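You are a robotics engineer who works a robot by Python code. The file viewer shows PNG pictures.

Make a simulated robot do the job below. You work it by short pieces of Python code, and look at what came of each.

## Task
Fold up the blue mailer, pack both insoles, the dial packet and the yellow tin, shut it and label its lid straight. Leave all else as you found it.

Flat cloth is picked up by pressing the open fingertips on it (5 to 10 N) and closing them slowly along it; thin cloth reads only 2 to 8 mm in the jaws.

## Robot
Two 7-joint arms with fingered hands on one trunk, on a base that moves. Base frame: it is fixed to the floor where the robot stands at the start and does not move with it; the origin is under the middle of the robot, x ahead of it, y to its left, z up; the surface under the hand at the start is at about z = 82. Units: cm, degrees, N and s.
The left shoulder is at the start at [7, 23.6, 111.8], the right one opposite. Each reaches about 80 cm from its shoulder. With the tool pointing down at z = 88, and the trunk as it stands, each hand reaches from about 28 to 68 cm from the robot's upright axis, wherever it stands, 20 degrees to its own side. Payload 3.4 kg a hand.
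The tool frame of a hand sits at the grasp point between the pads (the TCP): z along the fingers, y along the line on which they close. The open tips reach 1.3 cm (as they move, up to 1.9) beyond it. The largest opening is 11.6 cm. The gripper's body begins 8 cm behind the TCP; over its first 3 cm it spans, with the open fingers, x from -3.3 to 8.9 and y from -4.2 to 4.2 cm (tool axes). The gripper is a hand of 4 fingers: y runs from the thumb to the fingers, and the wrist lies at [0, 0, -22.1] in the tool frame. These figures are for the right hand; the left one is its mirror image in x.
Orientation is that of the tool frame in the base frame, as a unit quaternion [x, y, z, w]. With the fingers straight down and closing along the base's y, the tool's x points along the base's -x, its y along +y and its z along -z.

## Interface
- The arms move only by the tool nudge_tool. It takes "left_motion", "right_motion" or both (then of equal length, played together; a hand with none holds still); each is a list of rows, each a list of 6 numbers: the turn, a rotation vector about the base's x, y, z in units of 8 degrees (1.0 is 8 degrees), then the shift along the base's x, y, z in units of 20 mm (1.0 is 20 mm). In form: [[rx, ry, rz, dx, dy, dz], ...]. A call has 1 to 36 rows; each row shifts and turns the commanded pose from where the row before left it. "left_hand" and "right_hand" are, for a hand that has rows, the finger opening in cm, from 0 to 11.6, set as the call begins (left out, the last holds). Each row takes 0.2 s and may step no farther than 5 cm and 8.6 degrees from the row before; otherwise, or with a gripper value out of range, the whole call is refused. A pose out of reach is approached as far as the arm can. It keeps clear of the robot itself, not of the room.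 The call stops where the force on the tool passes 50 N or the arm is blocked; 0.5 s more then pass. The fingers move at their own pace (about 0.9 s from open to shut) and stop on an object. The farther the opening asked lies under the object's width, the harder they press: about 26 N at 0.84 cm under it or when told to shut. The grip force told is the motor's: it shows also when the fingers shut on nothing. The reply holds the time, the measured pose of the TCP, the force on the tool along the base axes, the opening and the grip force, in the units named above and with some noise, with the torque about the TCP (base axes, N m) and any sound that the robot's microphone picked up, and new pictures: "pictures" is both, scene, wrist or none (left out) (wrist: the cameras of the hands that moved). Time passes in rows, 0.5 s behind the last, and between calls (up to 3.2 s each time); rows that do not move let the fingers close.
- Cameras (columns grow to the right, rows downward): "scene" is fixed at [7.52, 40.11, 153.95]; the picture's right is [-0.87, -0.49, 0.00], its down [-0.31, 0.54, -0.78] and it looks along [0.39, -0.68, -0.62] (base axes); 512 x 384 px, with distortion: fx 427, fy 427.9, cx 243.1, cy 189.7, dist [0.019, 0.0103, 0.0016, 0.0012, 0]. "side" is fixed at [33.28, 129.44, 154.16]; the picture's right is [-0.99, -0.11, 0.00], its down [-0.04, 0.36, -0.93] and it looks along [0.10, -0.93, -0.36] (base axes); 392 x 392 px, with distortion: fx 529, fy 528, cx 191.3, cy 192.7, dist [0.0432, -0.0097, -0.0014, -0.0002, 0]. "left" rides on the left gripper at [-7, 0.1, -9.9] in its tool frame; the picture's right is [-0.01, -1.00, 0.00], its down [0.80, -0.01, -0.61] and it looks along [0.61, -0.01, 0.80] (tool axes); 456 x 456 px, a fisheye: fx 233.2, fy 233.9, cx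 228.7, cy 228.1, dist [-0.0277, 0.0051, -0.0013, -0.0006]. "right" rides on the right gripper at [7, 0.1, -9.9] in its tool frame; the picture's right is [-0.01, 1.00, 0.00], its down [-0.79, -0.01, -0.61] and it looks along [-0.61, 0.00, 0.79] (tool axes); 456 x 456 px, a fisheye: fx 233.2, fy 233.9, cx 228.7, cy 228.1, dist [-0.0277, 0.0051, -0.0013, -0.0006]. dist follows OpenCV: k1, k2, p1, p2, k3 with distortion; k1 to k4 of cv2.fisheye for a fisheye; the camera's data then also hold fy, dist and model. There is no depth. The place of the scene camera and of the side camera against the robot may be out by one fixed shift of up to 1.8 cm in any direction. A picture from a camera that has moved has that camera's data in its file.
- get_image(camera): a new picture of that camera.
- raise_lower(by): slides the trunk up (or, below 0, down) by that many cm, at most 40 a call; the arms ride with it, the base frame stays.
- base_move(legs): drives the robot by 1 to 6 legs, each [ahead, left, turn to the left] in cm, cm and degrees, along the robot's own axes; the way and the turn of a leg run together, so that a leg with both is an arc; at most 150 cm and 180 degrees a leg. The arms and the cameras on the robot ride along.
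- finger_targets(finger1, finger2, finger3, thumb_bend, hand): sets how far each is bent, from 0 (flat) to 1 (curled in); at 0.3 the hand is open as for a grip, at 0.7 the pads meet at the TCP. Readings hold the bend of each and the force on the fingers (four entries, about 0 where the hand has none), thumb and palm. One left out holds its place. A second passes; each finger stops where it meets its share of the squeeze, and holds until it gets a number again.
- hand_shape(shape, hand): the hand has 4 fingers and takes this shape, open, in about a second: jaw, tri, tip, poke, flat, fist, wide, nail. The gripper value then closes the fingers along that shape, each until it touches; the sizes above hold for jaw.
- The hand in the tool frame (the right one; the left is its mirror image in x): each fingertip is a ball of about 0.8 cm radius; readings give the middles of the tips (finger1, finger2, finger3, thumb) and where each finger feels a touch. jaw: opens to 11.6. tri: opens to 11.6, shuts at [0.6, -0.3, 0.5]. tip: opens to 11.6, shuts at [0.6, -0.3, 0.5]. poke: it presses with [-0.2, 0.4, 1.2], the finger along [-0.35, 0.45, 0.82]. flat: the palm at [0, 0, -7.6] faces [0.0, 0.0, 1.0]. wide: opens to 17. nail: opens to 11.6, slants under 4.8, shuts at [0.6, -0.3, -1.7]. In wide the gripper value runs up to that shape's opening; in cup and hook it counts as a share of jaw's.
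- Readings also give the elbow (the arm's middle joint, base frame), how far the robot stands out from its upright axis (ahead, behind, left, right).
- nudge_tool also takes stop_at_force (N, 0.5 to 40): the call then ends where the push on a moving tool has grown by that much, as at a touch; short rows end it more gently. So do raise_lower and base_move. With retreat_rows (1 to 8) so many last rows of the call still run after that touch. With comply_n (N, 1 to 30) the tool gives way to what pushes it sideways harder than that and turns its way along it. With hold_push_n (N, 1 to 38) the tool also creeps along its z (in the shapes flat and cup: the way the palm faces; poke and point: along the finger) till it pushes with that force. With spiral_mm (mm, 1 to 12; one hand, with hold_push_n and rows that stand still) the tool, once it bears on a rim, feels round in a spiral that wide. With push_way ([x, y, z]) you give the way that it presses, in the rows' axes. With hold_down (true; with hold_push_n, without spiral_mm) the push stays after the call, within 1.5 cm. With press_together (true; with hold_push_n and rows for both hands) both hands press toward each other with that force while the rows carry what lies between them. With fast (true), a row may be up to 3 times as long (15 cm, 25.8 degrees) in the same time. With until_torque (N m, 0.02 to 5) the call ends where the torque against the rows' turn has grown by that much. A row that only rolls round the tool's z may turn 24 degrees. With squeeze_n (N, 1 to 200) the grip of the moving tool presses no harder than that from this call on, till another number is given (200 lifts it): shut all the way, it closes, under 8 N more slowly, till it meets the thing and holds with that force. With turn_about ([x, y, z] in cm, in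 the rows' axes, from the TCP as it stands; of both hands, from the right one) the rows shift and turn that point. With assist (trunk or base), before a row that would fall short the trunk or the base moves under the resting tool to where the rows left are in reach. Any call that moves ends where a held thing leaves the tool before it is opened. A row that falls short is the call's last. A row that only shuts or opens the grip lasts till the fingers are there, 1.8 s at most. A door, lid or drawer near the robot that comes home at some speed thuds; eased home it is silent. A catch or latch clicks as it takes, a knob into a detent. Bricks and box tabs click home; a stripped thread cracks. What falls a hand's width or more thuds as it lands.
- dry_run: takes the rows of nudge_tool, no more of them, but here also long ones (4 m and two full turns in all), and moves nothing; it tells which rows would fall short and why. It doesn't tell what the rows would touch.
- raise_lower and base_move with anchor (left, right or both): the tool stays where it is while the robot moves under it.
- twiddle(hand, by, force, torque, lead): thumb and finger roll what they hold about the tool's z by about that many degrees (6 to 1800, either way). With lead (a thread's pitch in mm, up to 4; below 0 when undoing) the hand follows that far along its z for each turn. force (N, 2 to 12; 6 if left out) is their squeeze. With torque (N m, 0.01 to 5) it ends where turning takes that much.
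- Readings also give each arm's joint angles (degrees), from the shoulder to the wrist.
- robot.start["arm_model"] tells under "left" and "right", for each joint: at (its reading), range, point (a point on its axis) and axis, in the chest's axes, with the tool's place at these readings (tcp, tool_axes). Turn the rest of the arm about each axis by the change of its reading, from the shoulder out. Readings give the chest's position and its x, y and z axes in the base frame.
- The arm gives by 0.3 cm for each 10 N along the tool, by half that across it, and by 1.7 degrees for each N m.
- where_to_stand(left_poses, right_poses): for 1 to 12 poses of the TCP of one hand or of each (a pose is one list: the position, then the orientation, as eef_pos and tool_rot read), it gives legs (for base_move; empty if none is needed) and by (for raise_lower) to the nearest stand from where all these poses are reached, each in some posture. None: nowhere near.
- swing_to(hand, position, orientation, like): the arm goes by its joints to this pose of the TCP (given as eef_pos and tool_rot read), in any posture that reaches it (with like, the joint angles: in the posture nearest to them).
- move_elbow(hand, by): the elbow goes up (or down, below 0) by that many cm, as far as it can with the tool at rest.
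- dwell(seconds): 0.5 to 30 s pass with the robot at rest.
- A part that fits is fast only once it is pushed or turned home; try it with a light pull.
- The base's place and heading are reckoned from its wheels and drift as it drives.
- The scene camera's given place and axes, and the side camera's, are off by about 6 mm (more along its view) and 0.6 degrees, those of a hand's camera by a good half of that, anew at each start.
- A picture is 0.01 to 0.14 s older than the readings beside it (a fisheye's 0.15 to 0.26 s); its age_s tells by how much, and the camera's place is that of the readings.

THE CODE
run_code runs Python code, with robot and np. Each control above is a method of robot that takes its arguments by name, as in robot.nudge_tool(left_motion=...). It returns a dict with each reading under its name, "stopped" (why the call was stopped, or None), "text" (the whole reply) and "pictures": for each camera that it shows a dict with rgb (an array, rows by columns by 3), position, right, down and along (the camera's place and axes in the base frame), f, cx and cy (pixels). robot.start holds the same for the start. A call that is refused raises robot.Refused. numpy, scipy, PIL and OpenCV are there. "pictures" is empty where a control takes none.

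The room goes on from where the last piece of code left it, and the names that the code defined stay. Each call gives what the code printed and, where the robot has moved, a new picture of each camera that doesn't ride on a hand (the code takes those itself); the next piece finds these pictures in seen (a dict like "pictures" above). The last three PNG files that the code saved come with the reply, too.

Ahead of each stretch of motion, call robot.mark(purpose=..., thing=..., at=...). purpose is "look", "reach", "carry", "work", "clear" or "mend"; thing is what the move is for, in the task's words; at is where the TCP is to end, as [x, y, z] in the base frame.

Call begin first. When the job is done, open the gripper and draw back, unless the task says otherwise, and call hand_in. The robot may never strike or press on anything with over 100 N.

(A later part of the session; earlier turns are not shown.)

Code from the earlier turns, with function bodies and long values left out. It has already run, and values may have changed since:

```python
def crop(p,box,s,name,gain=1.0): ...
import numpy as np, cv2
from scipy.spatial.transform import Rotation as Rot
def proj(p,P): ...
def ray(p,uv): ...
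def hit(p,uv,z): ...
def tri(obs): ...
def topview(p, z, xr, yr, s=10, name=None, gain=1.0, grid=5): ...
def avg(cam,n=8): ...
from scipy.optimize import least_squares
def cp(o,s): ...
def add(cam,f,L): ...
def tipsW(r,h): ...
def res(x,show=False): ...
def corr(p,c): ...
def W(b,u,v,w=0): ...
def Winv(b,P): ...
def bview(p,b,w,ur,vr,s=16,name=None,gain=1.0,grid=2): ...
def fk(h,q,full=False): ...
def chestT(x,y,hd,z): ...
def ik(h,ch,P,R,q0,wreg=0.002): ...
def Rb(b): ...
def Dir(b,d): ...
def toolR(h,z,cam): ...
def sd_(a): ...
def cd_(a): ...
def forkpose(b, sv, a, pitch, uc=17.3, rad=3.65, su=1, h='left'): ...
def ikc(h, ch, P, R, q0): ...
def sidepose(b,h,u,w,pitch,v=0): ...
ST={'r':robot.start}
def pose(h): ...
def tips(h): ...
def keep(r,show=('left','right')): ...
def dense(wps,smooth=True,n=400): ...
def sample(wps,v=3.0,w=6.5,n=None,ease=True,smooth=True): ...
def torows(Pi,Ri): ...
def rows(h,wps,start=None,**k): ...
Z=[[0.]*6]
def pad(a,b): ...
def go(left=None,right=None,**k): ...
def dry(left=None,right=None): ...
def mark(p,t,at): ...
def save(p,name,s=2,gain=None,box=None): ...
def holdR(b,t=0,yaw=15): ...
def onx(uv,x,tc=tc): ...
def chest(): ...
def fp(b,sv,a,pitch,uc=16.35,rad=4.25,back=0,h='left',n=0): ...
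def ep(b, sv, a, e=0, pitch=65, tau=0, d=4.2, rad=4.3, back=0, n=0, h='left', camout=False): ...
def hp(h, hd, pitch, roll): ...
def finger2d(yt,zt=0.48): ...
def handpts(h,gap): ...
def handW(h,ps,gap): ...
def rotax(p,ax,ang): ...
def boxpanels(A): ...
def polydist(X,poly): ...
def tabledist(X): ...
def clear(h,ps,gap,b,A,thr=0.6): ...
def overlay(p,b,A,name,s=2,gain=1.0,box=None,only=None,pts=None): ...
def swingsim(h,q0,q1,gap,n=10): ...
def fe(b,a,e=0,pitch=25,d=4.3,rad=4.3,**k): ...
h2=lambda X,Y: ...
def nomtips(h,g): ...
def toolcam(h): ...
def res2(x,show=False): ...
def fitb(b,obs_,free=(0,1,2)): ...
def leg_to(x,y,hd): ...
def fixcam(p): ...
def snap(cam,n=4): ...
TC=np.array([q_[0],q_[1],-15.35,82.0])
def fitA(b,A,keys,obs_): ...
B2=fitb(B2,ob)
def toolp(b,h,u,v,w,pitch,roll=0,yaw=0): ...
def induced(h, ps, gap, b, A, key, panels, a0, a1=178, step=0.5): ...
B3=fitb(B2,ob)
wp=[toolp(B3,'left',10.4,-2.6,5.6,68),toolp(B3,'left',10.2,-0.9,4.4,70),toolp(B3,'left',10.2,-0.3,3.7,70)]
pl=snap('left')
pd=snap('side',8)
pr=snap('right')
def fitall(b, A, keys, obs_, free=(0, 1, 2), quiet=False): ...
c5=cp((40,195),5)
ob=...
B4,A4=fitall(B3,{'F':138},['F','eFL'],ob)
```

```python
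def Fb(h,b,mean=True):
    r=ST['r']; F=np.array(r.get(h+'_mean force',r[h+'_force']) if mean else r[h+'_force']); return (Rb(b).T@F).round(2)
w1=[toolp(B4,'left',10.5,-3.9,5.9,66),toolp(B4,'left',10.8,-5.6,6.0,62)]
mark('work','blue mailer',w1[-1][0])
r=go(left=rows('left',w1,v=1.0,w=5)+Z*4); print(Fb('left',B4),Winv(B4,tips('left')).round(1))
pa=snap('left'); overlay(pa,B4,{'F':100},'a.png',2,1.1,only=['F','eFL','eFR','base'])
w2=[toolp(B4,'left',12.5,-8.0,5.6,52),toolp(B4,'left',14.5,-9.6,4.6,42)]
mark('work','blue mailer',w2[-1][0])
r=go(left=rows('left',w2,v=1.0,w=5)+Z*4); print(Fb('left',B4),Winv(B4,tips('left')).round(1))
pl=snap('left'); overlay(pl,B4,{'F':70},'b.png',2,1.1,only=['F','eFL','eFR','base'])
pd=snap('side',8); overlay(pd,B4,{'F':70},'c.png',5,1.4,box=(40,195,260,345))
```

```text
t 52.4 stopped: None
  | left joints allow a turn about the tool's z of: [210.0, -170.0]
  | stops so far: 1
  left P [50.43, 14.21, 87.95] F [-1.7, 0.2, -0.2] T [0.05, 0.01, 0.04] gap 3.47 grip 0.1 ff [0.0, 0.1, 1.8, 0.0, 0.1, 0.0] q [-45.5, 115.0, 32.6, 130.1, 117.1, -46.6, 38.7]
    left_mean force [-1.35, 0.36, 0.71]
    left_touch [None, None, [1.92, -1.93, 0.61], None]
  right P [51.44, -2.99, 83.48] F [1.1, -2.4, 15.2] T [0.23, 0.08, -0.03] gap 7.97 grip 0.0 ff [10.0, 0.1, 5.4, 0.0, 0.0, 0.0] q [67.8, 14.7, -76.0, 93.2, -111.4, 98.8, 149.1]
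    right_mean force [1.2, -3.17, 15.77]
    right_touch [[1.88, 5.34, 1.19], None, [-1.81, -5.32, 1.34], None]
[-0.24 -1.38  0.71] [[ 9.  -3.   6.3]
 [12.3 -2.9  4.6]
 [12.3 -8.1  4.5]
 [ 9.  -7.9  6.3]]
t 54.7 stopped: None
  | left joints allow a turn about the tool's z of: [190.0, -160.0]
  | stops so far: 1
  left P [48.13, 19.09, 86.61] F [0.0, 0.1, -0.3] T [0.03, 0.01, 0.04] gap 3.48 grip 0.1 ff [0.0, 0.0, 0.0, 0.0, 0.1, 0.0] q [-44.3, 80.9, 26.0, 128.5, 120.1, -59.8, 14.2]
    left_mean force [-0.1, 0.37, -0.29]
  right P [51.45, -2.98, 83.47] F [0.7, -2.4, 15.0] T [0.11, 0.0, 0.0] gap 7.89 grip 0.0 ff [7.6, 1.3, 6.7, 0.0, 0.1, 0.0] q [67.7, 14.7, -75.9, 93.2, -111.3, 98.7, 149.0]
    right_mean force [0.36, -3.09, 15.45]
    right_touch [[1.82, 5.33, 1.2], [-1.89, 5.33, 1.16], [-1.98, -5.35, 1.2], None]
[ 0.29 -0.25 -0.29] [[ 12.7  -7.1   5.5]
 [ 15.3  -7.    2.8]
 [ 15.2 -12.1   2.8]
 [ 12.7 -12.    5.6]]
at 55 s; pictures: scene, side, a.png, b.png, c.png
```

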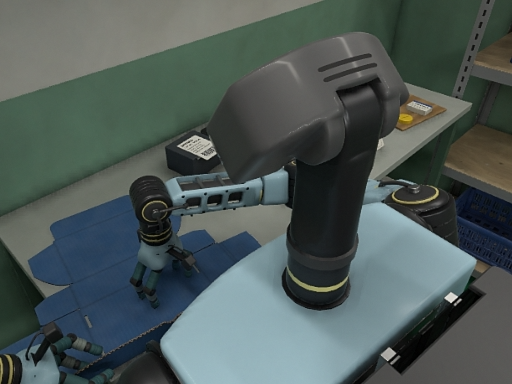

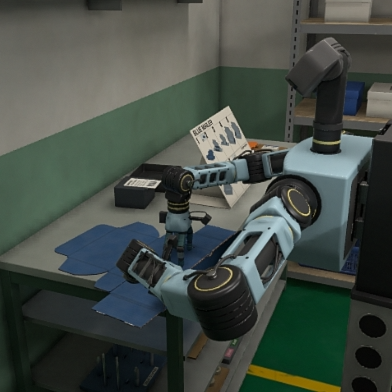

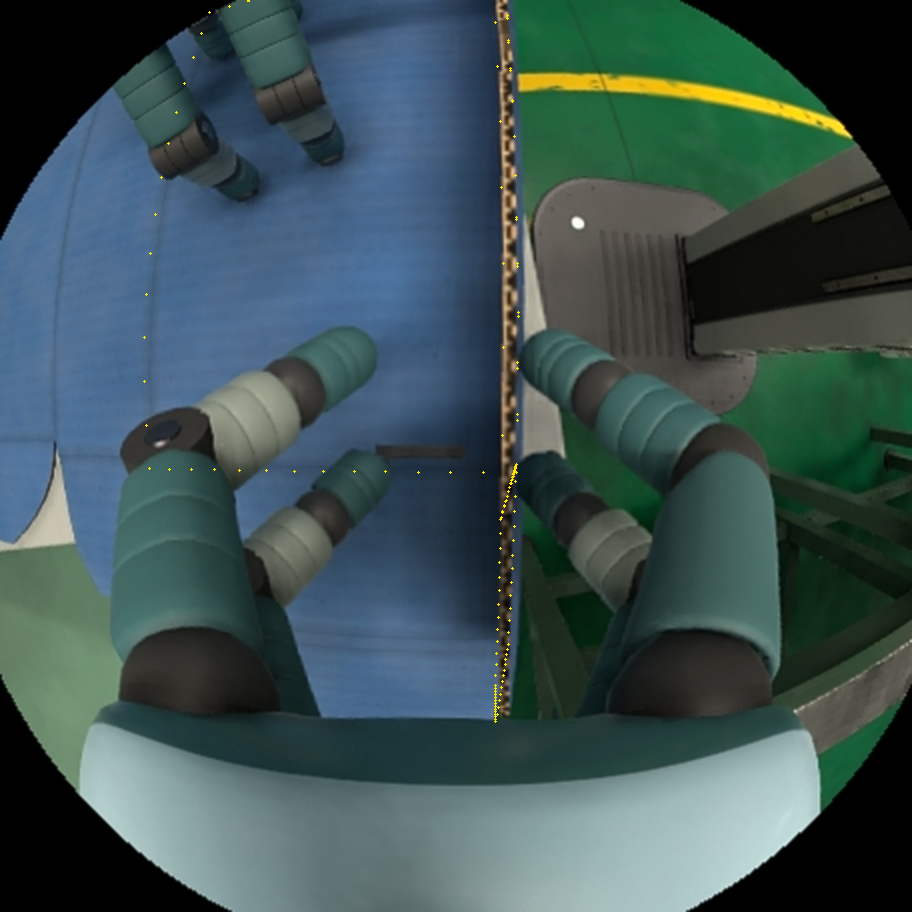

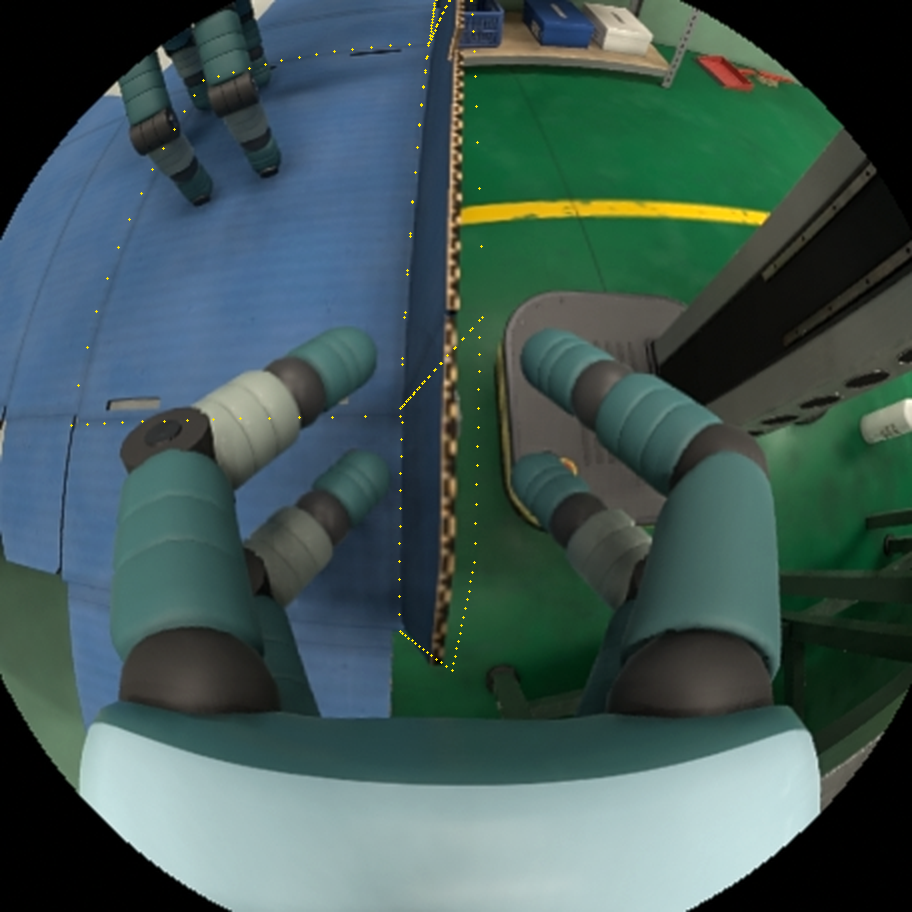

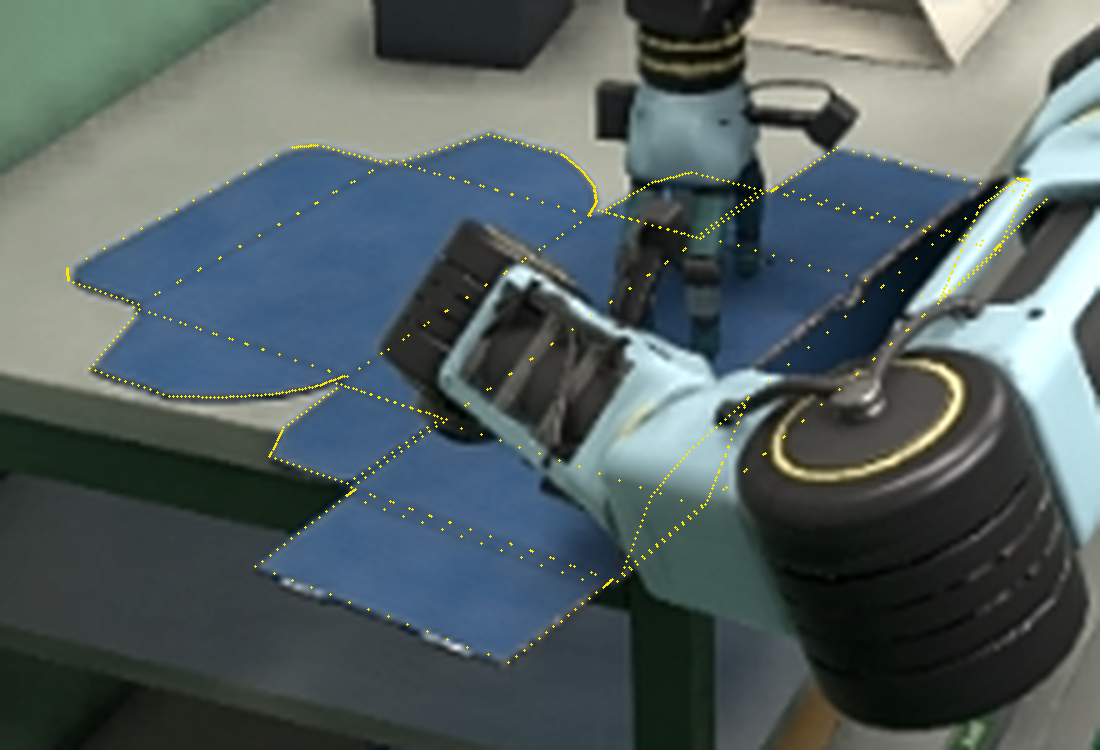

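```python
B4,A4=fitall(B4,{'F':75},['F','eFL'],[(pl,'F',(12.35,-15.2),h2(454,310)),(pl,'eFL',(19.87,-13.45),h2(439,661)),(pl,'eFL',(19.87,-8.4),h2(403,630)),(pl,'F',(1.05,-15.2),h2(459,50))],free=())
def tipfor(b,h,tip,which,pitch,gap,roll=0,yaw=0):
    # pose that puts the fingertip (camera side, side 'which' = sign of v) at tip (box frame)
    _,R=toolp(b,h,0,0,0,pitch,roll,yaw); sx=1.9 if h=='right' else -1.9
    sy=np.sign((Rb(b).T@R[:,1])[1])*which
    return W(b,*tip)-R@np.array([sx,sy*(gap/2+0.8),0.48]),R
def earball(sv,su,e,r=5.4,w=4.7,vh=8.5):
    return (su*(12.35+r*cd_(e)+0.9*sd_(e)),sv*(vh-r*sd_(e)+0.9*cd_(e)),w)
def runpath(h,wps,gap,b,A,key,panels,a0,v=1.2,start=None,thr=0.5):
    Pi,Ri=sample([start or pose(h)]+wps,v=v,w=6); a_=a0
    o='right' if h=='left' else 'left'; Xo,ro,_=handW(o,pose(o),ST['r'][o+'_finger_gap'])
    for P_,R_ in zip(Pi,Ri):
        ps_=(P_,R_.as_matrix()); an=induced(h,ps_,gap,b,A,key,panels,max(a0,a_-6),178,1.0); a_=an if an is not None else a_
        X,rr,N=handW(h,ps_,gap)
        print(Winv(b,P_).round(1),an,clear(h,ps_,gap,b,{**A,key:a_},thr),(np.linalg.norm(X[:,None]-Xo[None],axis=2)-rr[:,None]-ro[None]).min().round(1))
    return torows(Pi,Ri)
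wp=[tipfor(B4,'left',(16.6,-10.6,4.7),-1,45,3.4)]+[tipfor(B4,'left',earball(-1,1,e,vh=vh),-1,pt,3.4,yaw=yw) for e,pt,vh,yw in [(20,48,8.8,0),(50,54,8.4,0),(80,60,8.4,0),(110,64,8.7,0),(130,66,9,0),(150,66,9.2,0)]]
rw=runpath('left',wp,3.4,B4,{'F':82},'eFL',['eFL'],0)
d=dry(left=rw)
```

```text
fit [ 50.8    2.12 -24.94  82.13] {'F': 74.9, 'eFL': -1.1}
 res [0.4, 1.7, -0.1, 4.7, 0.2, 0.1, -0.7, -0.6]
[14.3 -9.6  4.5] 0.0 ['eFL:tip 0.39'] 11.7
[14.8 -9.6  4.3] 0.0 ['eFL:tip 0.39'] 12.2
[15.9 -9.4  4.1] 0.0 ['eFL:tip 0.48'] 13.2
[17.  -9.2  3.9] 0.0 [] 14.1
[18.  -8.6  3.7] 0.0 [] 14.7
[18.5 -7.6  3.7] 0.0 ['eFL:tip 0.49'] 15.0
[19.  -6.5  3.7] 7.0 ['eFL:tip 0.05'] 15.1
[19.4 -5.4  3.8] 17.0 ['eFL:tip -0.02'] 15.1
[19.5 -4.3  3.8] 28.0 ['eFL:tip 0.01'] 14.8
[19.  -3.3  3.9] 40.0 ['eFL:tip 0.05'] 14.1
[18.3 -2.4  4. ] 52.0 ['eFL:tip 0.08'] 13.2
[17.5 -1.6  4.1] 64.0 ['eFL:tip 0.08'] 12.2
[16.5 -1.   4.1] 75.0 ['eFL:tip -0.00'] 11.1
[15.5 -0.6  4.2] 87.0 ['eFL:tip 0.03'] 10.0
[14.3 -0.6  4.3] 99.0 ['eFL:tip 0.03'] 8.9
[13.2 -0.8  4.3] 111.0 ['eFL:tip 0.00'] 7.8
[12.2 -1.3  4.3] 124.0 ['eFL:tip 0.04'] 6.8
[11.2 -2.   4.4] 141.0 ['eFL:dist 0.02'] 6.1
[10.4 -2.8  4.4] 160.0 ['eFL:dist 0.00'] 5.6
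[10.1 -3.2  4.4] 169.0 ['F:prox 0.03', 'eFL:dist 0.02'] 5.4
dry [19] every row is in reach
left fingertips at the last pose, as now bent (base frame): [[53.6, 10.0, 87.0], [55.1, 13.1, 85.4], [50.5, 15.2, 85.5], [49.1, 12.1, 87.0]]
at 55 s; pictures: scene, side
```

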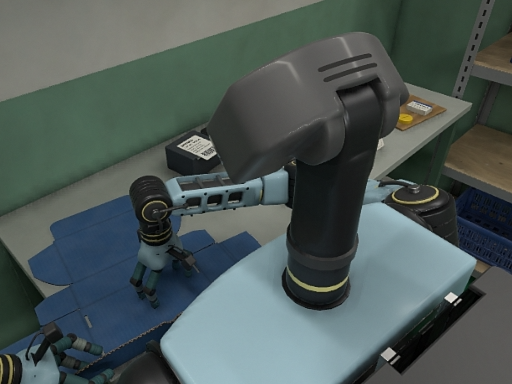

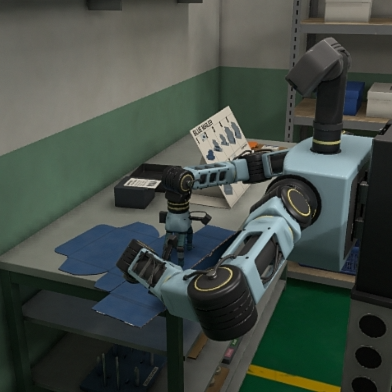

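```python
wp=[tipfor(B4,'left',(16.4,-10.2,4.7),-1,45,3.4)]+[tipfor(B4,'left',earball(-1,1,e,r=5.2,vh=vh),-1,pt,3.4) for e,pt,vh in [(25,48,8.8),(50,54,8.4),(80,60,8.4),(110,66,8.7),(130,70,9),(146,70,9.3)]]
mark('work','blue mailer',wp[-1][0])
r=go(left=rows('left',wp,v=1.2,w=6)+Z*3); print(Fb('left',B4),Winv(B4,tips('left')).round(1))
pl=snap('left'); overlay(pl,B4,{'F':70,'eFL':140},'b.png',2,1.1,only=['F','eFL','eFR','base'])
pd=snap('side',8); overlay(pd,B4,{'F':70,'eFL':140},'c.png',5,1.4,box=(40,195,260,345))
```

```text
t 59.5 stopped: None
  | left joints allow a turn about the tool's z of: [220.0, -140.0]
  | stops so far: 1
  left P [52.46, 13.07, 86.57] F [1.5, 0.8, 0.4] T [0.01, -0.01, -0.01] gap 3.42 grip 0.1 ff [0.1, 0.0, 0.0, 0.0, 0.7, 0.1] q [-42.4, 133.8, 26.9, 125.2, 124.3, -39.4, 39.8]
    left_mean force [0.54, 0.24, 0.37]
    left_touch [None, None, None, [-2.35, -3.18, 0.85]]
  right P [51.44, -2.95, 83.48] F [1.1, -0.9, 15.2] T [0.15, 0.16, 0.0] gap 7.98 grip 0.1 ff [7.4, 2.2, 0.0, 0.1, 6.5, 0.0] q [67.8, 14.5, -75.9, 93.1, -111.2, 98.9, 149.1]
    right_mean force [1.25, -1.13, 16.14]
    right_touch [[1.82, 5.29, 1.3], [-2.0, 5.21, 1.2], None, [1.83, -5.28, 1.26]]
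[0.45 0.39 0.37] [[ 8.8 -0.6  4.7]
 [12.3 -0.6  3.4]
 [12.3 -5.7  3.4]
 [ 8.7 -5.6  4.6]]
at 60 s; pictures: scene, side, b.png, c.png
```

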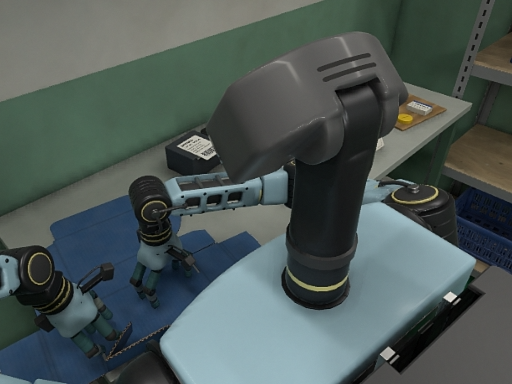

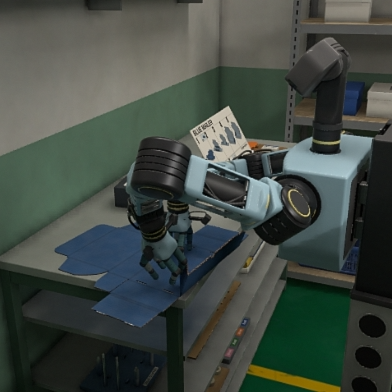

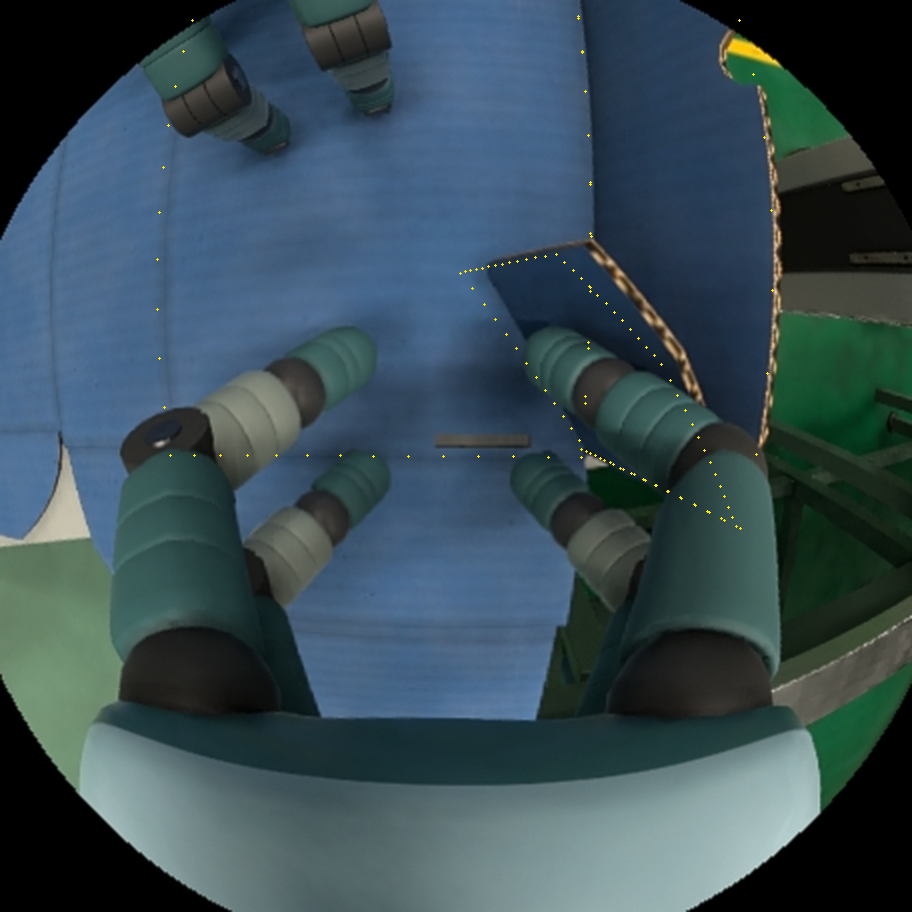

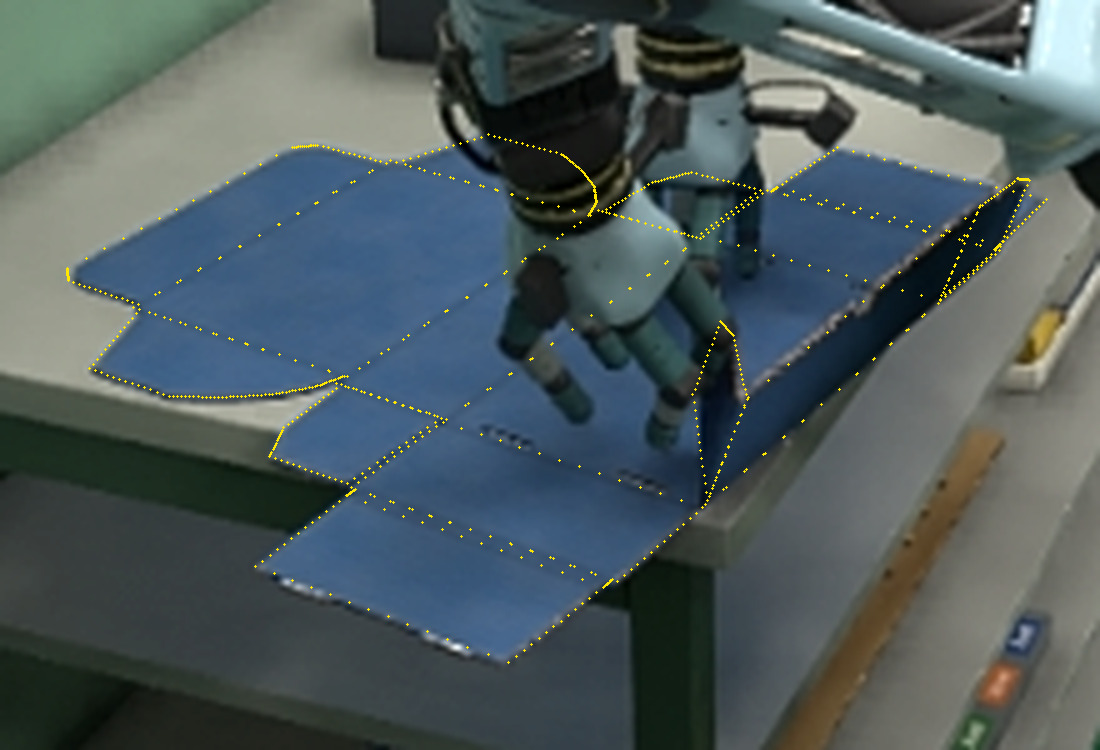

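```python
_,A5=fitall(B4,{'F':70,'eFL':140},['F','eFL'],[(pl,'F',(1.05,-15.2),h2(760,88)),(pl,'eFL',(19.87,-13.45),h2(591,241)),(pl,'eFL',(19.87,-8.4),h2(484,264)),(pl,'eFL',(17.34,-14.73),h2(676,347))],free=())
wp=[toolp(B4,'left',13.5,-0.8,4.8,62),toolp(B4,'left',17.5,1.5,6.0,45,roll=10),toolp(B4,'left',20.5,5,7.0,28,roll=30)]
mark('reach','blue mailer',wp[-1][0])
r=go(left=rows('left',wp,v=2.2,w=7.5)+Z)
pl=snap('left'); overlay(pl,B4,{'F':75,'eFL':85},'b.png',2,1.1,only=['F','eFL','eFR','base','eBL'])
pd=snap('side',8); overlay(pd,B4,{'F':75,'eFL':85},'c.png',5,1.4,box=(40,195,260,345))
ps=snap('scene',8); overlay(ps,B4,{'F':75,'eFL':85},'a.png',4.5,1.4,box=(0,190,260,384))
```

```text
fit [ 50.8    2.12 -24.94  82.13] {'F': 68.4, 'eFL': 145.2}
 res [-0.9, -3.7, -0.4, -1.0, -1.6, -1.7, 4.2, 2.6]
t 61.5 stopped: None
  | left hand out of reach, approached as far as the arm can: row 7 (row 7: joint 1, 5 at its end (1 is at the shoulder); short by 1.0 cm and 6.0 degrees)
  | left joints allow a turn about the tool's z of: [170.0, -170.0]
  | stops so far: 1
  left P [61.06, 18.18, 88.65] F [0.3, 0.4, -0.1] T [0.03, -0.01, 0.01] gap 3.63 grip 0.1 ff [0.0, 0.1, 0.0, 0.0, 0.0, 0.1] q [-66.8, 122.0, 38.9, 85.2, 163.6, -72.1, -1.3]
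  right P [51.44, -2.98, 83.49] F [0.2, -2.1, 15.3] T [0.2, -0.06, 0.02] gap 8.02 grip 0.1 ff [5.4, 5.0, 4.6, 0.0, 0.7, 0.0] q [67.7, 14.8, -76.0, 93.5, -111.5, 98.6, 149.1]
    right_touch [[2.02, 5.29, 1.35], [-1.83, 5.24, 1.28], [-1.8, -5.29, 1.28], [2.24, -5.36, 1.34]]
at 62 s; pictures: scene, side, b.png, c.png, a.png
```

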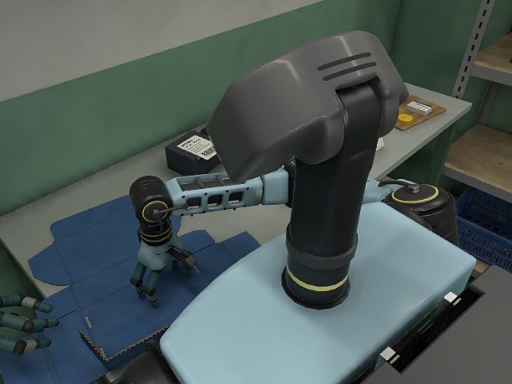

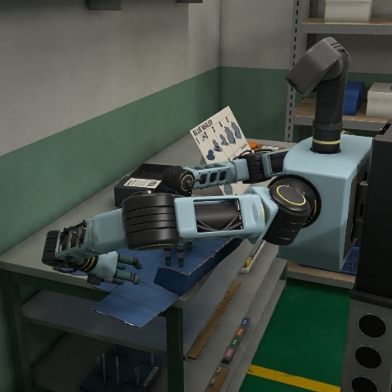

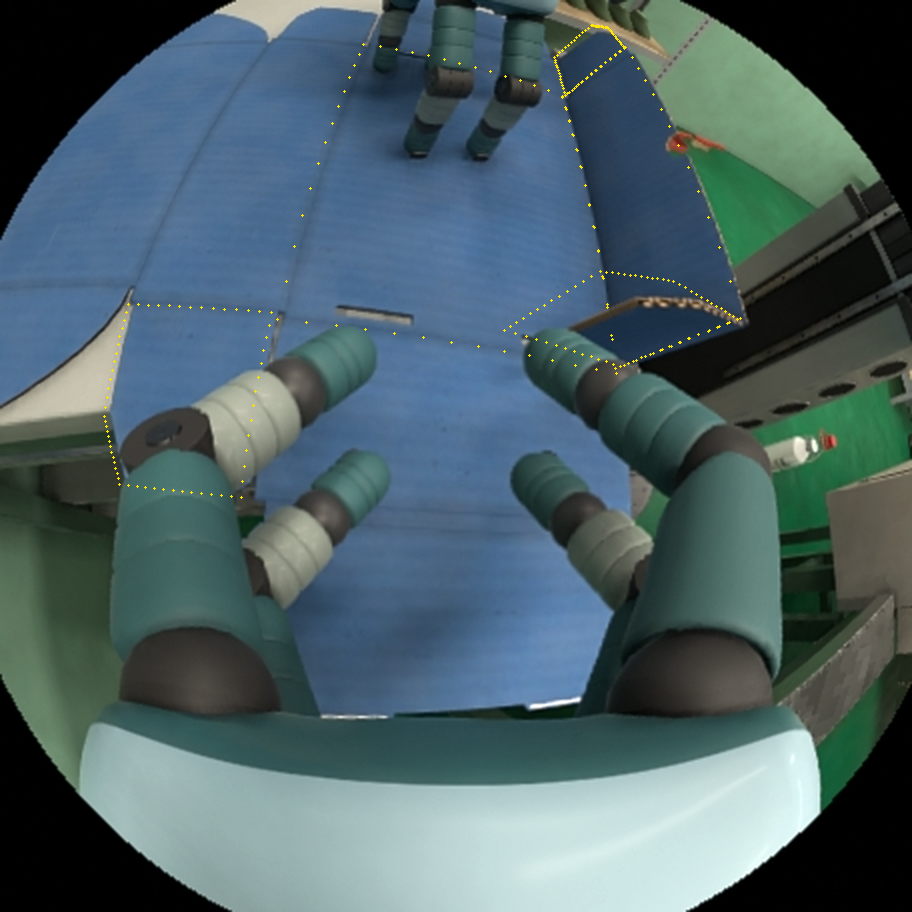

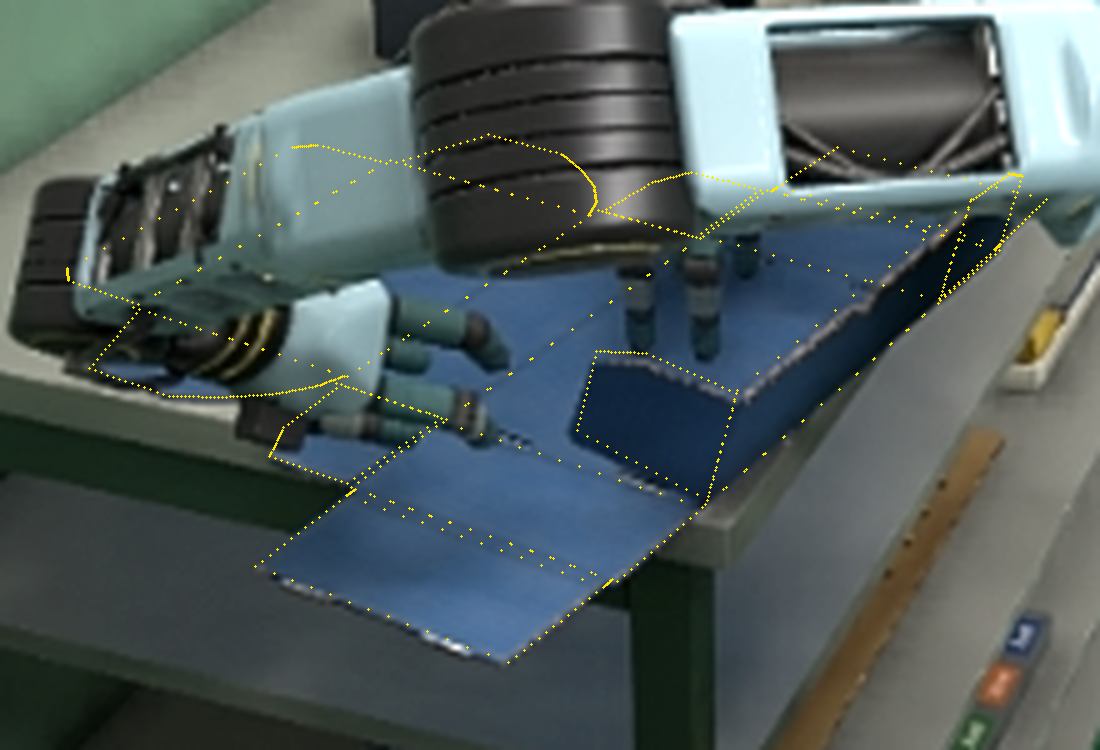

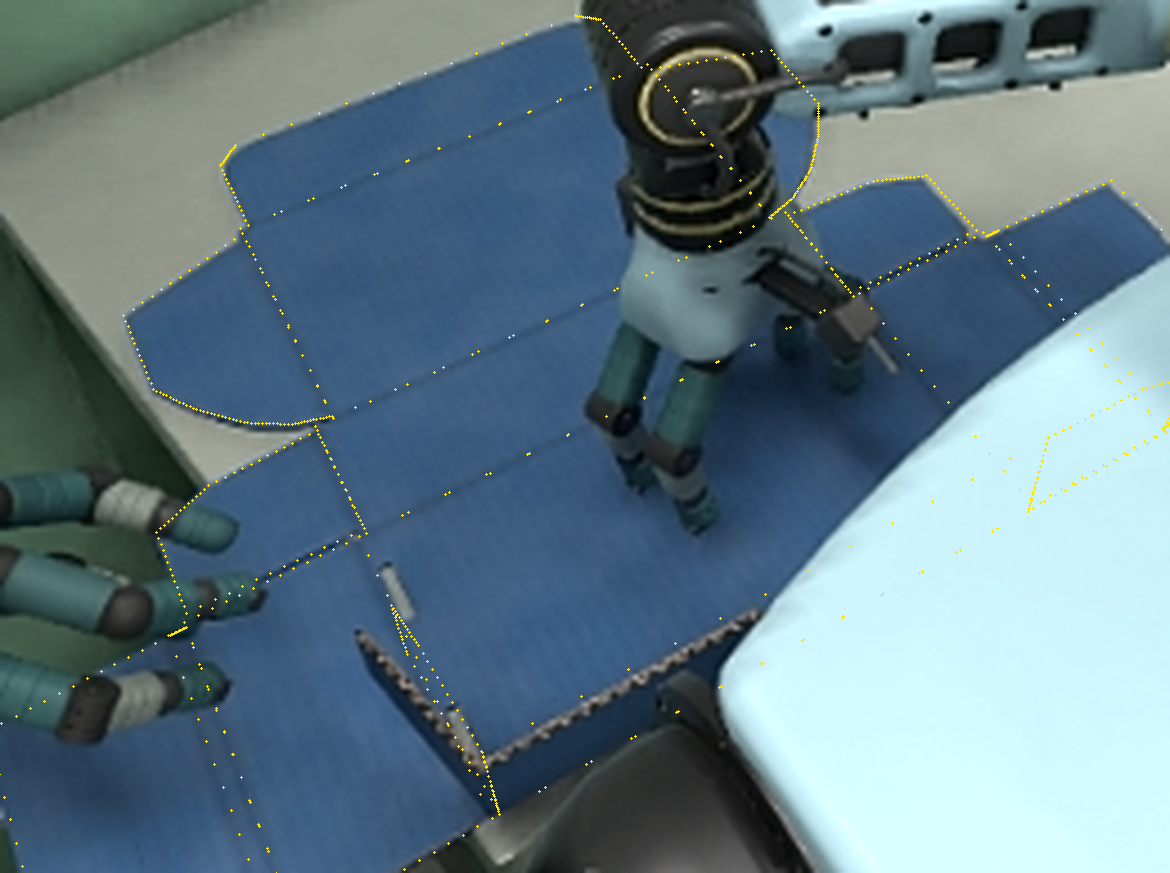

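```python
c45=cp((0,190),4.5)
ob=[(pl,'F',(12.35,-15.2),h2(746,322)),(pl,'eFL',(19.87,-13.45),h2(641,301)),(ps,'eFL',(19.87,-13.45),c45(360,633)),(ps,'F',(12.35,-15.2),c45(486,765)),(pd,'eFL',(19.87,-8.4),c5(571,436)),
(pl,'base',(12.07,5.83),h2(337,310)),(pl,'base',(12.07,2.58),h2(412,321)),(pl,'base',(11.71,15.45),h2(133,287)),(pl,'base',(-11.71,15.45),h2(271,41)),(pl,'base',(12.35,8.15),h2(280,313))]
B5,A5=fitall(B4,{'F':74,'eFL':77},['F','eFL'],ob)
for v in (8,9.6,13.4): print(v,[ (u,Winv(TC,W(B4,u,v))[0].round(2)) for u in (17,18.3)])
def bfork(b,a,d1=6.0,r1=None,pitch=None,tau=None,back=0,n=0,e=0):
    pitch=35*min(1,a/110) if pitch is None else pitch; tau=18-40*a/146 if tau is None else tau
    r1=1.6+1.4*min(1,a/120) if r1 is None else r1
    return ep(b,1,a,e,pitch=pitch,tau=tau,d=d1-1.9*sd_(pitch),rad=r1+1.9*cd_(pitch),back=back,n=n,camout=True)
ch=chest(); q=[40,35,-40,35,140,-100,60]
for nm,p_,a_,g in [('pre',bfork(B4,0,back=3.2),0,2.5)]+[(str(a_),bfork(B4,a_),a_,0.4) for a_ in (0,25,50,80,110,130,146)]:
    q,e1,e2,el=ikc('left',ch,*p_,q); print(nm,Winv(B4,p_[0]).round(1),q.round(0),round(e1,1),round(e2,1),el.round(0),clear('left',p_,g,B4,{**A5,'B':a_},0.7))
end=bfork(B4,12,back=4.5,n=4.5,pitch=0,tau=18,r1=2.6)
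q1,e1,e2,el=ikc('left',ch,*end,[40,40,-40,50,135,-95,50]); print(Winv(B4,end[0]),q1.round(0),e1,e2); q0=np.array(ST['r']['left_joint angles'])
for s in np.linspace(0,1,9):
    T,Rt=fk('left',q0+(q1-q0)*s); p_=(ch[1]@T+ch[0],ch[1]@Rt); print(Winv(B4,p_[0]).round(1),clear('left',p_,3.4,B4,A5,2.5))
print(ST['r']['left_elbow'])
```

```text
fit [ 50.48   2.12 -25.37  82.13] {'F': 70.1, 'eFL': 75.5}
 res [1.0, 0.9, -1.1, 0.9, 2.0, 0.1, 1.4, 1.2, 0.8, -0.2, -0.3, 0.1, -0.0, -0.0, -1.1, 0.1, -0.7, -0.4, 0.5, -1.6]
8 [(17, np.float64(0.46)), (18.3, np.float64(1.74))]
9.6 [(17, np.float64(0.19)), (18.3, np.float64(1.47))]
13.4 [(17, np.float64(-0.44)), (18.3, np.float64(0.84))]
pre [21.9 11.5  1.1] [ 59.  37. -63.  26. 139. -99.  67.] 0.0 0.0 [ 51.  38. 101.] []
0 [18.8 11.5  0.2] [ 54.  38. -61.  37. 140. -92.  70.] 0.0 0.0 [ 50.  39. 100.] ['eBL:tip 0.04', 'table:tip 0.40']
25 [18.6 11.4  1.7] [  57.   34.  -60.   27.  140. -100.   42.] 0.0 0.0 [ 51.  37. 100.] ['eBL:tip 0.08']
50 [18.3 10.6  3.2] [  59.   35.  -64.   31.  141. -102.   19.] 0.0 0.0 [ 51.  37. 101.] ['eBL:tip 0.10']
80 [18.   8.8  4.4] [ 60.  47. -67.  55. 139. -91.  -1.] 0.0 0.0 [ 50.  42. 103.] ['eBL:tip 0.10']
110 [17.7  6.5  4.5] [ 56.  62. -65.  83. 129. -74. -13.] 0.0 0.0 [ 47.  49. 104.] ['eBL:tip 0.07']
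130 [17.7  5.   3.8] [ 50.  70. -63.  95. 129. -62. -28.] 0.0 0.0 [ 44.  52. 105.] ['eBL:tip 0.05']
146 [17.6  4.1  2.9] [ 45.  76. -63. 103. 129. -50. -41.] 0.0 0.0 [ 43.  54. 106.] ['eBL:tip 0.02', 'oL:tip 0.14', 'sL:dist 0.21', 'iL:prox 0.19']
[23.10528258 11.14482037  6.84858797] [ 52.  49. -51.  50. 138. -92.  68.] 4.792621108277367e-05 0.00011836475997853271
[18.8  2.3  6.7] []
[28.9  3.5  9.6] []
[36.7  2.4 11.1] []
[41.4  0.7 10.5] []
[42.7 -0.1  8.4] []
[40.7  1.1  5.8] []
[36.2  3.9  4.3] []
[29.9  7.6  4.6] ['iL:tip 1.82']
[23.1 11.1  6.9] []
[49.18, 46.97, 116.2]
at 62 s; pictures: none, as the robot has not moved
```

```python
mark('reach','blue mailer',pose('left')[0])
r=keep(robot.move_elbow(hand='left',by=-15)); print(r['left_elbow'])
Bc=B5.copy()
def holdp(b,u,v,t,yaw,gap=8,w=0.95):
    # right hand leaning by t toward the front; (u,v) is the middle between its two front tips
    R=holdR(b,t,yaw); return W(b,u,v,w)-R@np.array([1.9,0,0.48]),R
H3=holdp(B4,-5.3,-1.6,32,4,w=1.3)
for a_ in (100,120,137,142):
    for lid in (0,-10,-20,-30): print(a_,lid,clear('right',H3,8,B4,{**A5,'F':73,'B':a_,'lid':lid},0.3))
Pr,Rr_=pose('right')
rr=rows('right',[(Pr+Dir(B4,[0,-0.5,0.9]),Rr_),holdp(B4,-5.2,-0.8,22,8,w=1.9),H3],v=1.5,w=6)
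pre=bfork(Bc,0,back=3.0,d1=6.1)
wl=[bfork(Bc,35,back=4.2,n=3.8,pitch=8,tau=18,r1=3.0),bfork(Bc,4,back=4.0,n=3.0,pitch=0,tau=18,r1=2.0),pre]
Pi,Ri=sample([pose('left')]+wl,v=2,w=7.5)
for P_,R_ in zip(Pi,Ri): print(Winv(Bc,P_).round(1),clear('left',(P_,R_.as_matrix()),3.0,Bc,A5,1.5))
rl=torows(Pi,Ri)
rest=rows('left',[bfork(Bc,0,d1=6.1)],start=pre,n=1)+rows('left',[bfork(Bc,a_) for a_ in (25,50,80,110,130,146)],start=bfork(Bc,0,d1=6.1),v=3,w=12)
d=dry(left=rl+rest,right=rr)
```

```text
t 62.5 stopped: None
  | left hand out of reach, approached as far as the arm can: row 1
  | stops so far: 1
  left P [61.08, 18.17, 88.64] F [-0.1, 0.7, 0.1] T [0.01, -0.03, 0.02] gap 3.63 grip 0.1 ff [0.0, 0.0, 0.0, 0.0, 0.0, 0.1] q [-66.7, 121.9, 38.9, 85.3, 163.5, -72.0, -1.2]
  right P [51.61, -2.87, 83.45] F [-0.8, -2.2, 15.3] T [0.33, 0.2, -0.14] gap 7.96 grip 0.1 ff [10.4, 0.1, 0.0, 0.1, 4.5, 0.0] q [67.6, 14.7, -75.9, 93.2, -111.2, 98.7, 149.1]
    right_touch [[1.7, 5.29, 1.15], None, None, [1.67, -5.34, 1.26]]
[49.18, 46.97, 116.2]
100 0 []
100 -10 []
100 -20 []
100 -30 []
120 0 []
120 -10 []
120 -20 []
120 -30 []
137 0 ['lid:neck -3.20', 'flap:wrist -3.50', 'wR:prox -0.48']
137 -10 ['lid:body -0.89', 'flap:wrist -3.87', 'wR:prox 0.05']
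137 -20 ['lid:dbox -1.22', 'flap:wrist -0.10']
137 -30 []
142 0 ['B:dist -0.06', 'lid:neck -1.34', 'flap:wrist -0.96', 'wR:prox -0.47']
142 -10 ['B:dist -0.06', 'lid:neck -2.61', 'flap:wrist -4.78', 'wR:prox -0.65']
142 -20 ['B:dist -0.06', 'lid:body -0.56', 'flap:wrist -2.58', 'wR:prox -0.22']
142 -30 ['B:dist -0.06', 'lid:dbox -0.97']
[19.   2.7  6.5] []
[19.4  3.4  6.7] []
[20.1  4.7  7. ] []
[20.8  5.9  7.2] []
[21.3  7.   7.4] []
[21.8  8.   7.4] []
[22.2  8.9  7.5] []
[22.5  9.5  7.5] []
[22.7 10.1  7.3] []
[22.8 10.7  6.7] []
[22.8 11.2  6. ] []
[22.7 11.5  5.1] []
[22.4 11.6  3.8] ['iL:prox 1.33']
[22.  11.6  2. ] ['eBL:tip 1.49', 'iL:tip 1.21']
[21.8 11.5  1.1] ['iL:prox 1.23']
dry [28, 28] left hand would fall short: row 1, 2, 3, 4, 5, 6, 7, 8, 9, 10, 11, 12, 13, 14, 15, 16, 17, 18, 19, 20, 21, 22, 23, 24, 25, 26 (row 1: joint 1, 5 at its end (1 is at the shoulder); short by 0.7 cm and 3.0 degrees; another posture of the arm reaches the last pose; with assist the robot looks for a place from which the rows are in reach)
left fingertips at the last pose, as now bent (base frame): [[61.3, 14.0, 87.3], [64.5, 14.9, 85.6], [62.1, 17.8, 82.3], [58.8, 16.9, 84.1]]
right fingertips at the last pose, as now bent (base frame): [[48.8, 2.4, 82.9], [51.8, 1.6, 85.0], [48.2, -7.7, 85.0], [45.2, -6.5, 83.0]]
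at 62 s; pictures: scene, side
```

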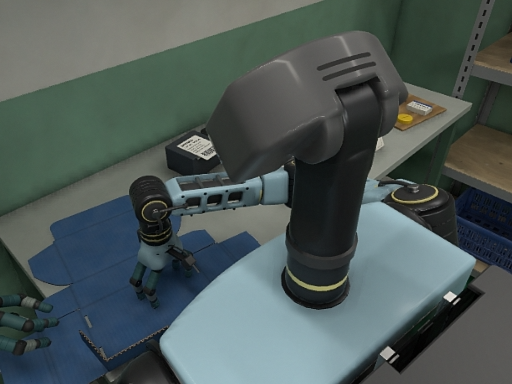

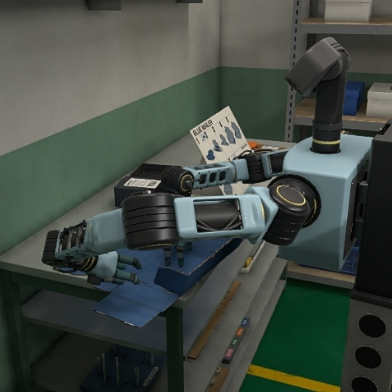

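```python
q0=np.array(ST['r']['left_joint angles']); ch=chest()
end=bfork(Bc,10,back=4.5,n=6.0,pitch=0,tau=20,r1=2.0)
for g in ([52,49,-51,50,138,-92,68],[25,50,-10,50,120,-95,60],[5,48,20,50,100,-95,50],[-15,40,50,50,85,-95,40]):
    q1,e1,e2,el=ik('left',ch,*end,g,0.01); L_=[];mn=9
    for s in np.linspace(0,1,15):
        T,Rt,pts=fk('left',q0+(q1-q0)*s,True); p_=(ch[1]@T+ch[0],ch[1]@Rt); L_.append(Winv(Bc,p_[0])); c=clear('left',p_,3.4,Bc,A5,9); mn=min([mn]+[float(k.split()[-1]) for k in c])
    L_=np.array(L_); print(q1.round(0),round(e1,2),el.round(0),'len',np.linalg.norm(np.diff(L_,axis=0),axis=1).sum().round(0),'max u',L_[:,0].max().round(0),'min w',L_[:,2].min().round(1),'clear',mn)
print(Winv(Bc,end[0]))
```

```text
[ 52.  53. -51.  57. 138. -90.  73.] 0.01 [ 48.  45. 102.] len 47.0 max u 41.0 min w 5.7 clear 2.79
[  41.   42.  -20.   57.  115. -100.   80.] 0.01 [47. 43. 98.] len 49.0 max u 42.0 min w 5.8 clear 2.85
[  39.   32.   -1.   57.   98. -109.   83.] 0.01 [47. 39. 96.] len 53.0 max u 43.0 min w 5.5 clear 2.7
[  39.   25.   11.   57.   85. -115.   83.] 0.01 [47. 37. 95.] len 57.0 max u 45.0 min w 5.1 clear 2.52
[23.0484631  10.5019053   8.27019486]
at 62 s; pictures: none, as the robot has not moved
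```

```python
q1,e1,e2,el=ik('left',ch,*end,[52,49,-51,50,138,-92,68],0.01)
mark('reach','blue mailer',end[0])
r=keep(robot.swing_to(hand='left',position=end[0].tolist(),orientation=Rot.from_matrix(end[1]).as_quat().tolist(),like=q1.tolist())); print(r['left_elbow'])
for t,v in ((32,-1.6),(36,-2.0),(40,-2.0)):
    H3=holdp(B4,-5.3,v,t,4,w=0.95); print(t,clear('right',H3,8,B4,{**A5,'F':72},1.0))
    for lid in (-15,-20,-25): print('   ',lid,clear('right',H3,8,B4,{**A5,'F':0,'B':139,'lid':lid},0.3))
pl=snap('left'); overlay(pl,Bc,A5,'a.png',2,1.1)
```

```text
t 65.8 stopped: None
  | stops so far: 1
  left P [69.75, 18.6, 90.28] F [-0.7, 0.1, -0.2] T [0.01, 0.02, 0.03] gap 3.63 grip 0.0 ff [0.1, 0.0, 0.0, 0.0, 0.0, 0.0] q [50.4, 52.8, -48.1, 58.0, 136.5, -90.7, 73.9]
  right P [51.52, -2.74, 83.52] F [0.8, 0.6, 16.0] T [0.2, 0.05, 0.02] gap 7.56 grip 0.2 ff [6.2, 2.9, 2.8, 0.0, 3.6, 0.1] q [67.6, 14.6, -75.9, 93.4, -111.6, 98.8, 149.2]
    right_touch [[1.93, 5.13, 1.27], [-1.8, 5.08, 1.28], [-1.83, -5.07, 1.32], [1.77, -5.09, 1.29]]
[48.12, 45.31, 101.43]
32 ['base:tip 0.05', 'F:cam 0.45', 'table:tip 0.23']
    -15 ['base:tip 0.05', 'lid:dbox -0.57', 'flap:wrist -2.78', 'wR:prox 0.17', 'table:tip 0.23']
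    -20 ['base:tip 0.05', 'lid:dbox -1.45', 'flap:wrist -0.92', 'table:tip 0.23']
    -25 ['base:tip 0.05', 'lid:dbox -0.82', 'table:tip 0.23']
36 ['base:tip 0.05', 'table:tip 0.23']
    -15 ['base:tip 0.05', 'lid:dbox -1.38', 'flap:wrist -0.88', 'table:tip 0.23']
    -20 ['base:tip 0.05', 'lid:dbox -0.52', 'table:tip 0.23']
    -25 ['base:tip 0.05', 'table:tip 0.23']
40 ['base:tip 0.05', 'F:body 0.94', 'table:tip 0.23']
    -15 ['base:tip 0.05', 'lid:dbox -0.63', 'table:tip 0.23']
    -20 ['base:tip 0.05', 'lid:dbox 0.26', 'table:tip 0.23']
    -25 ['base:tip 0.05', 'table:tip 0.23']
at 66 s; pictures: scene, side, a.png
```

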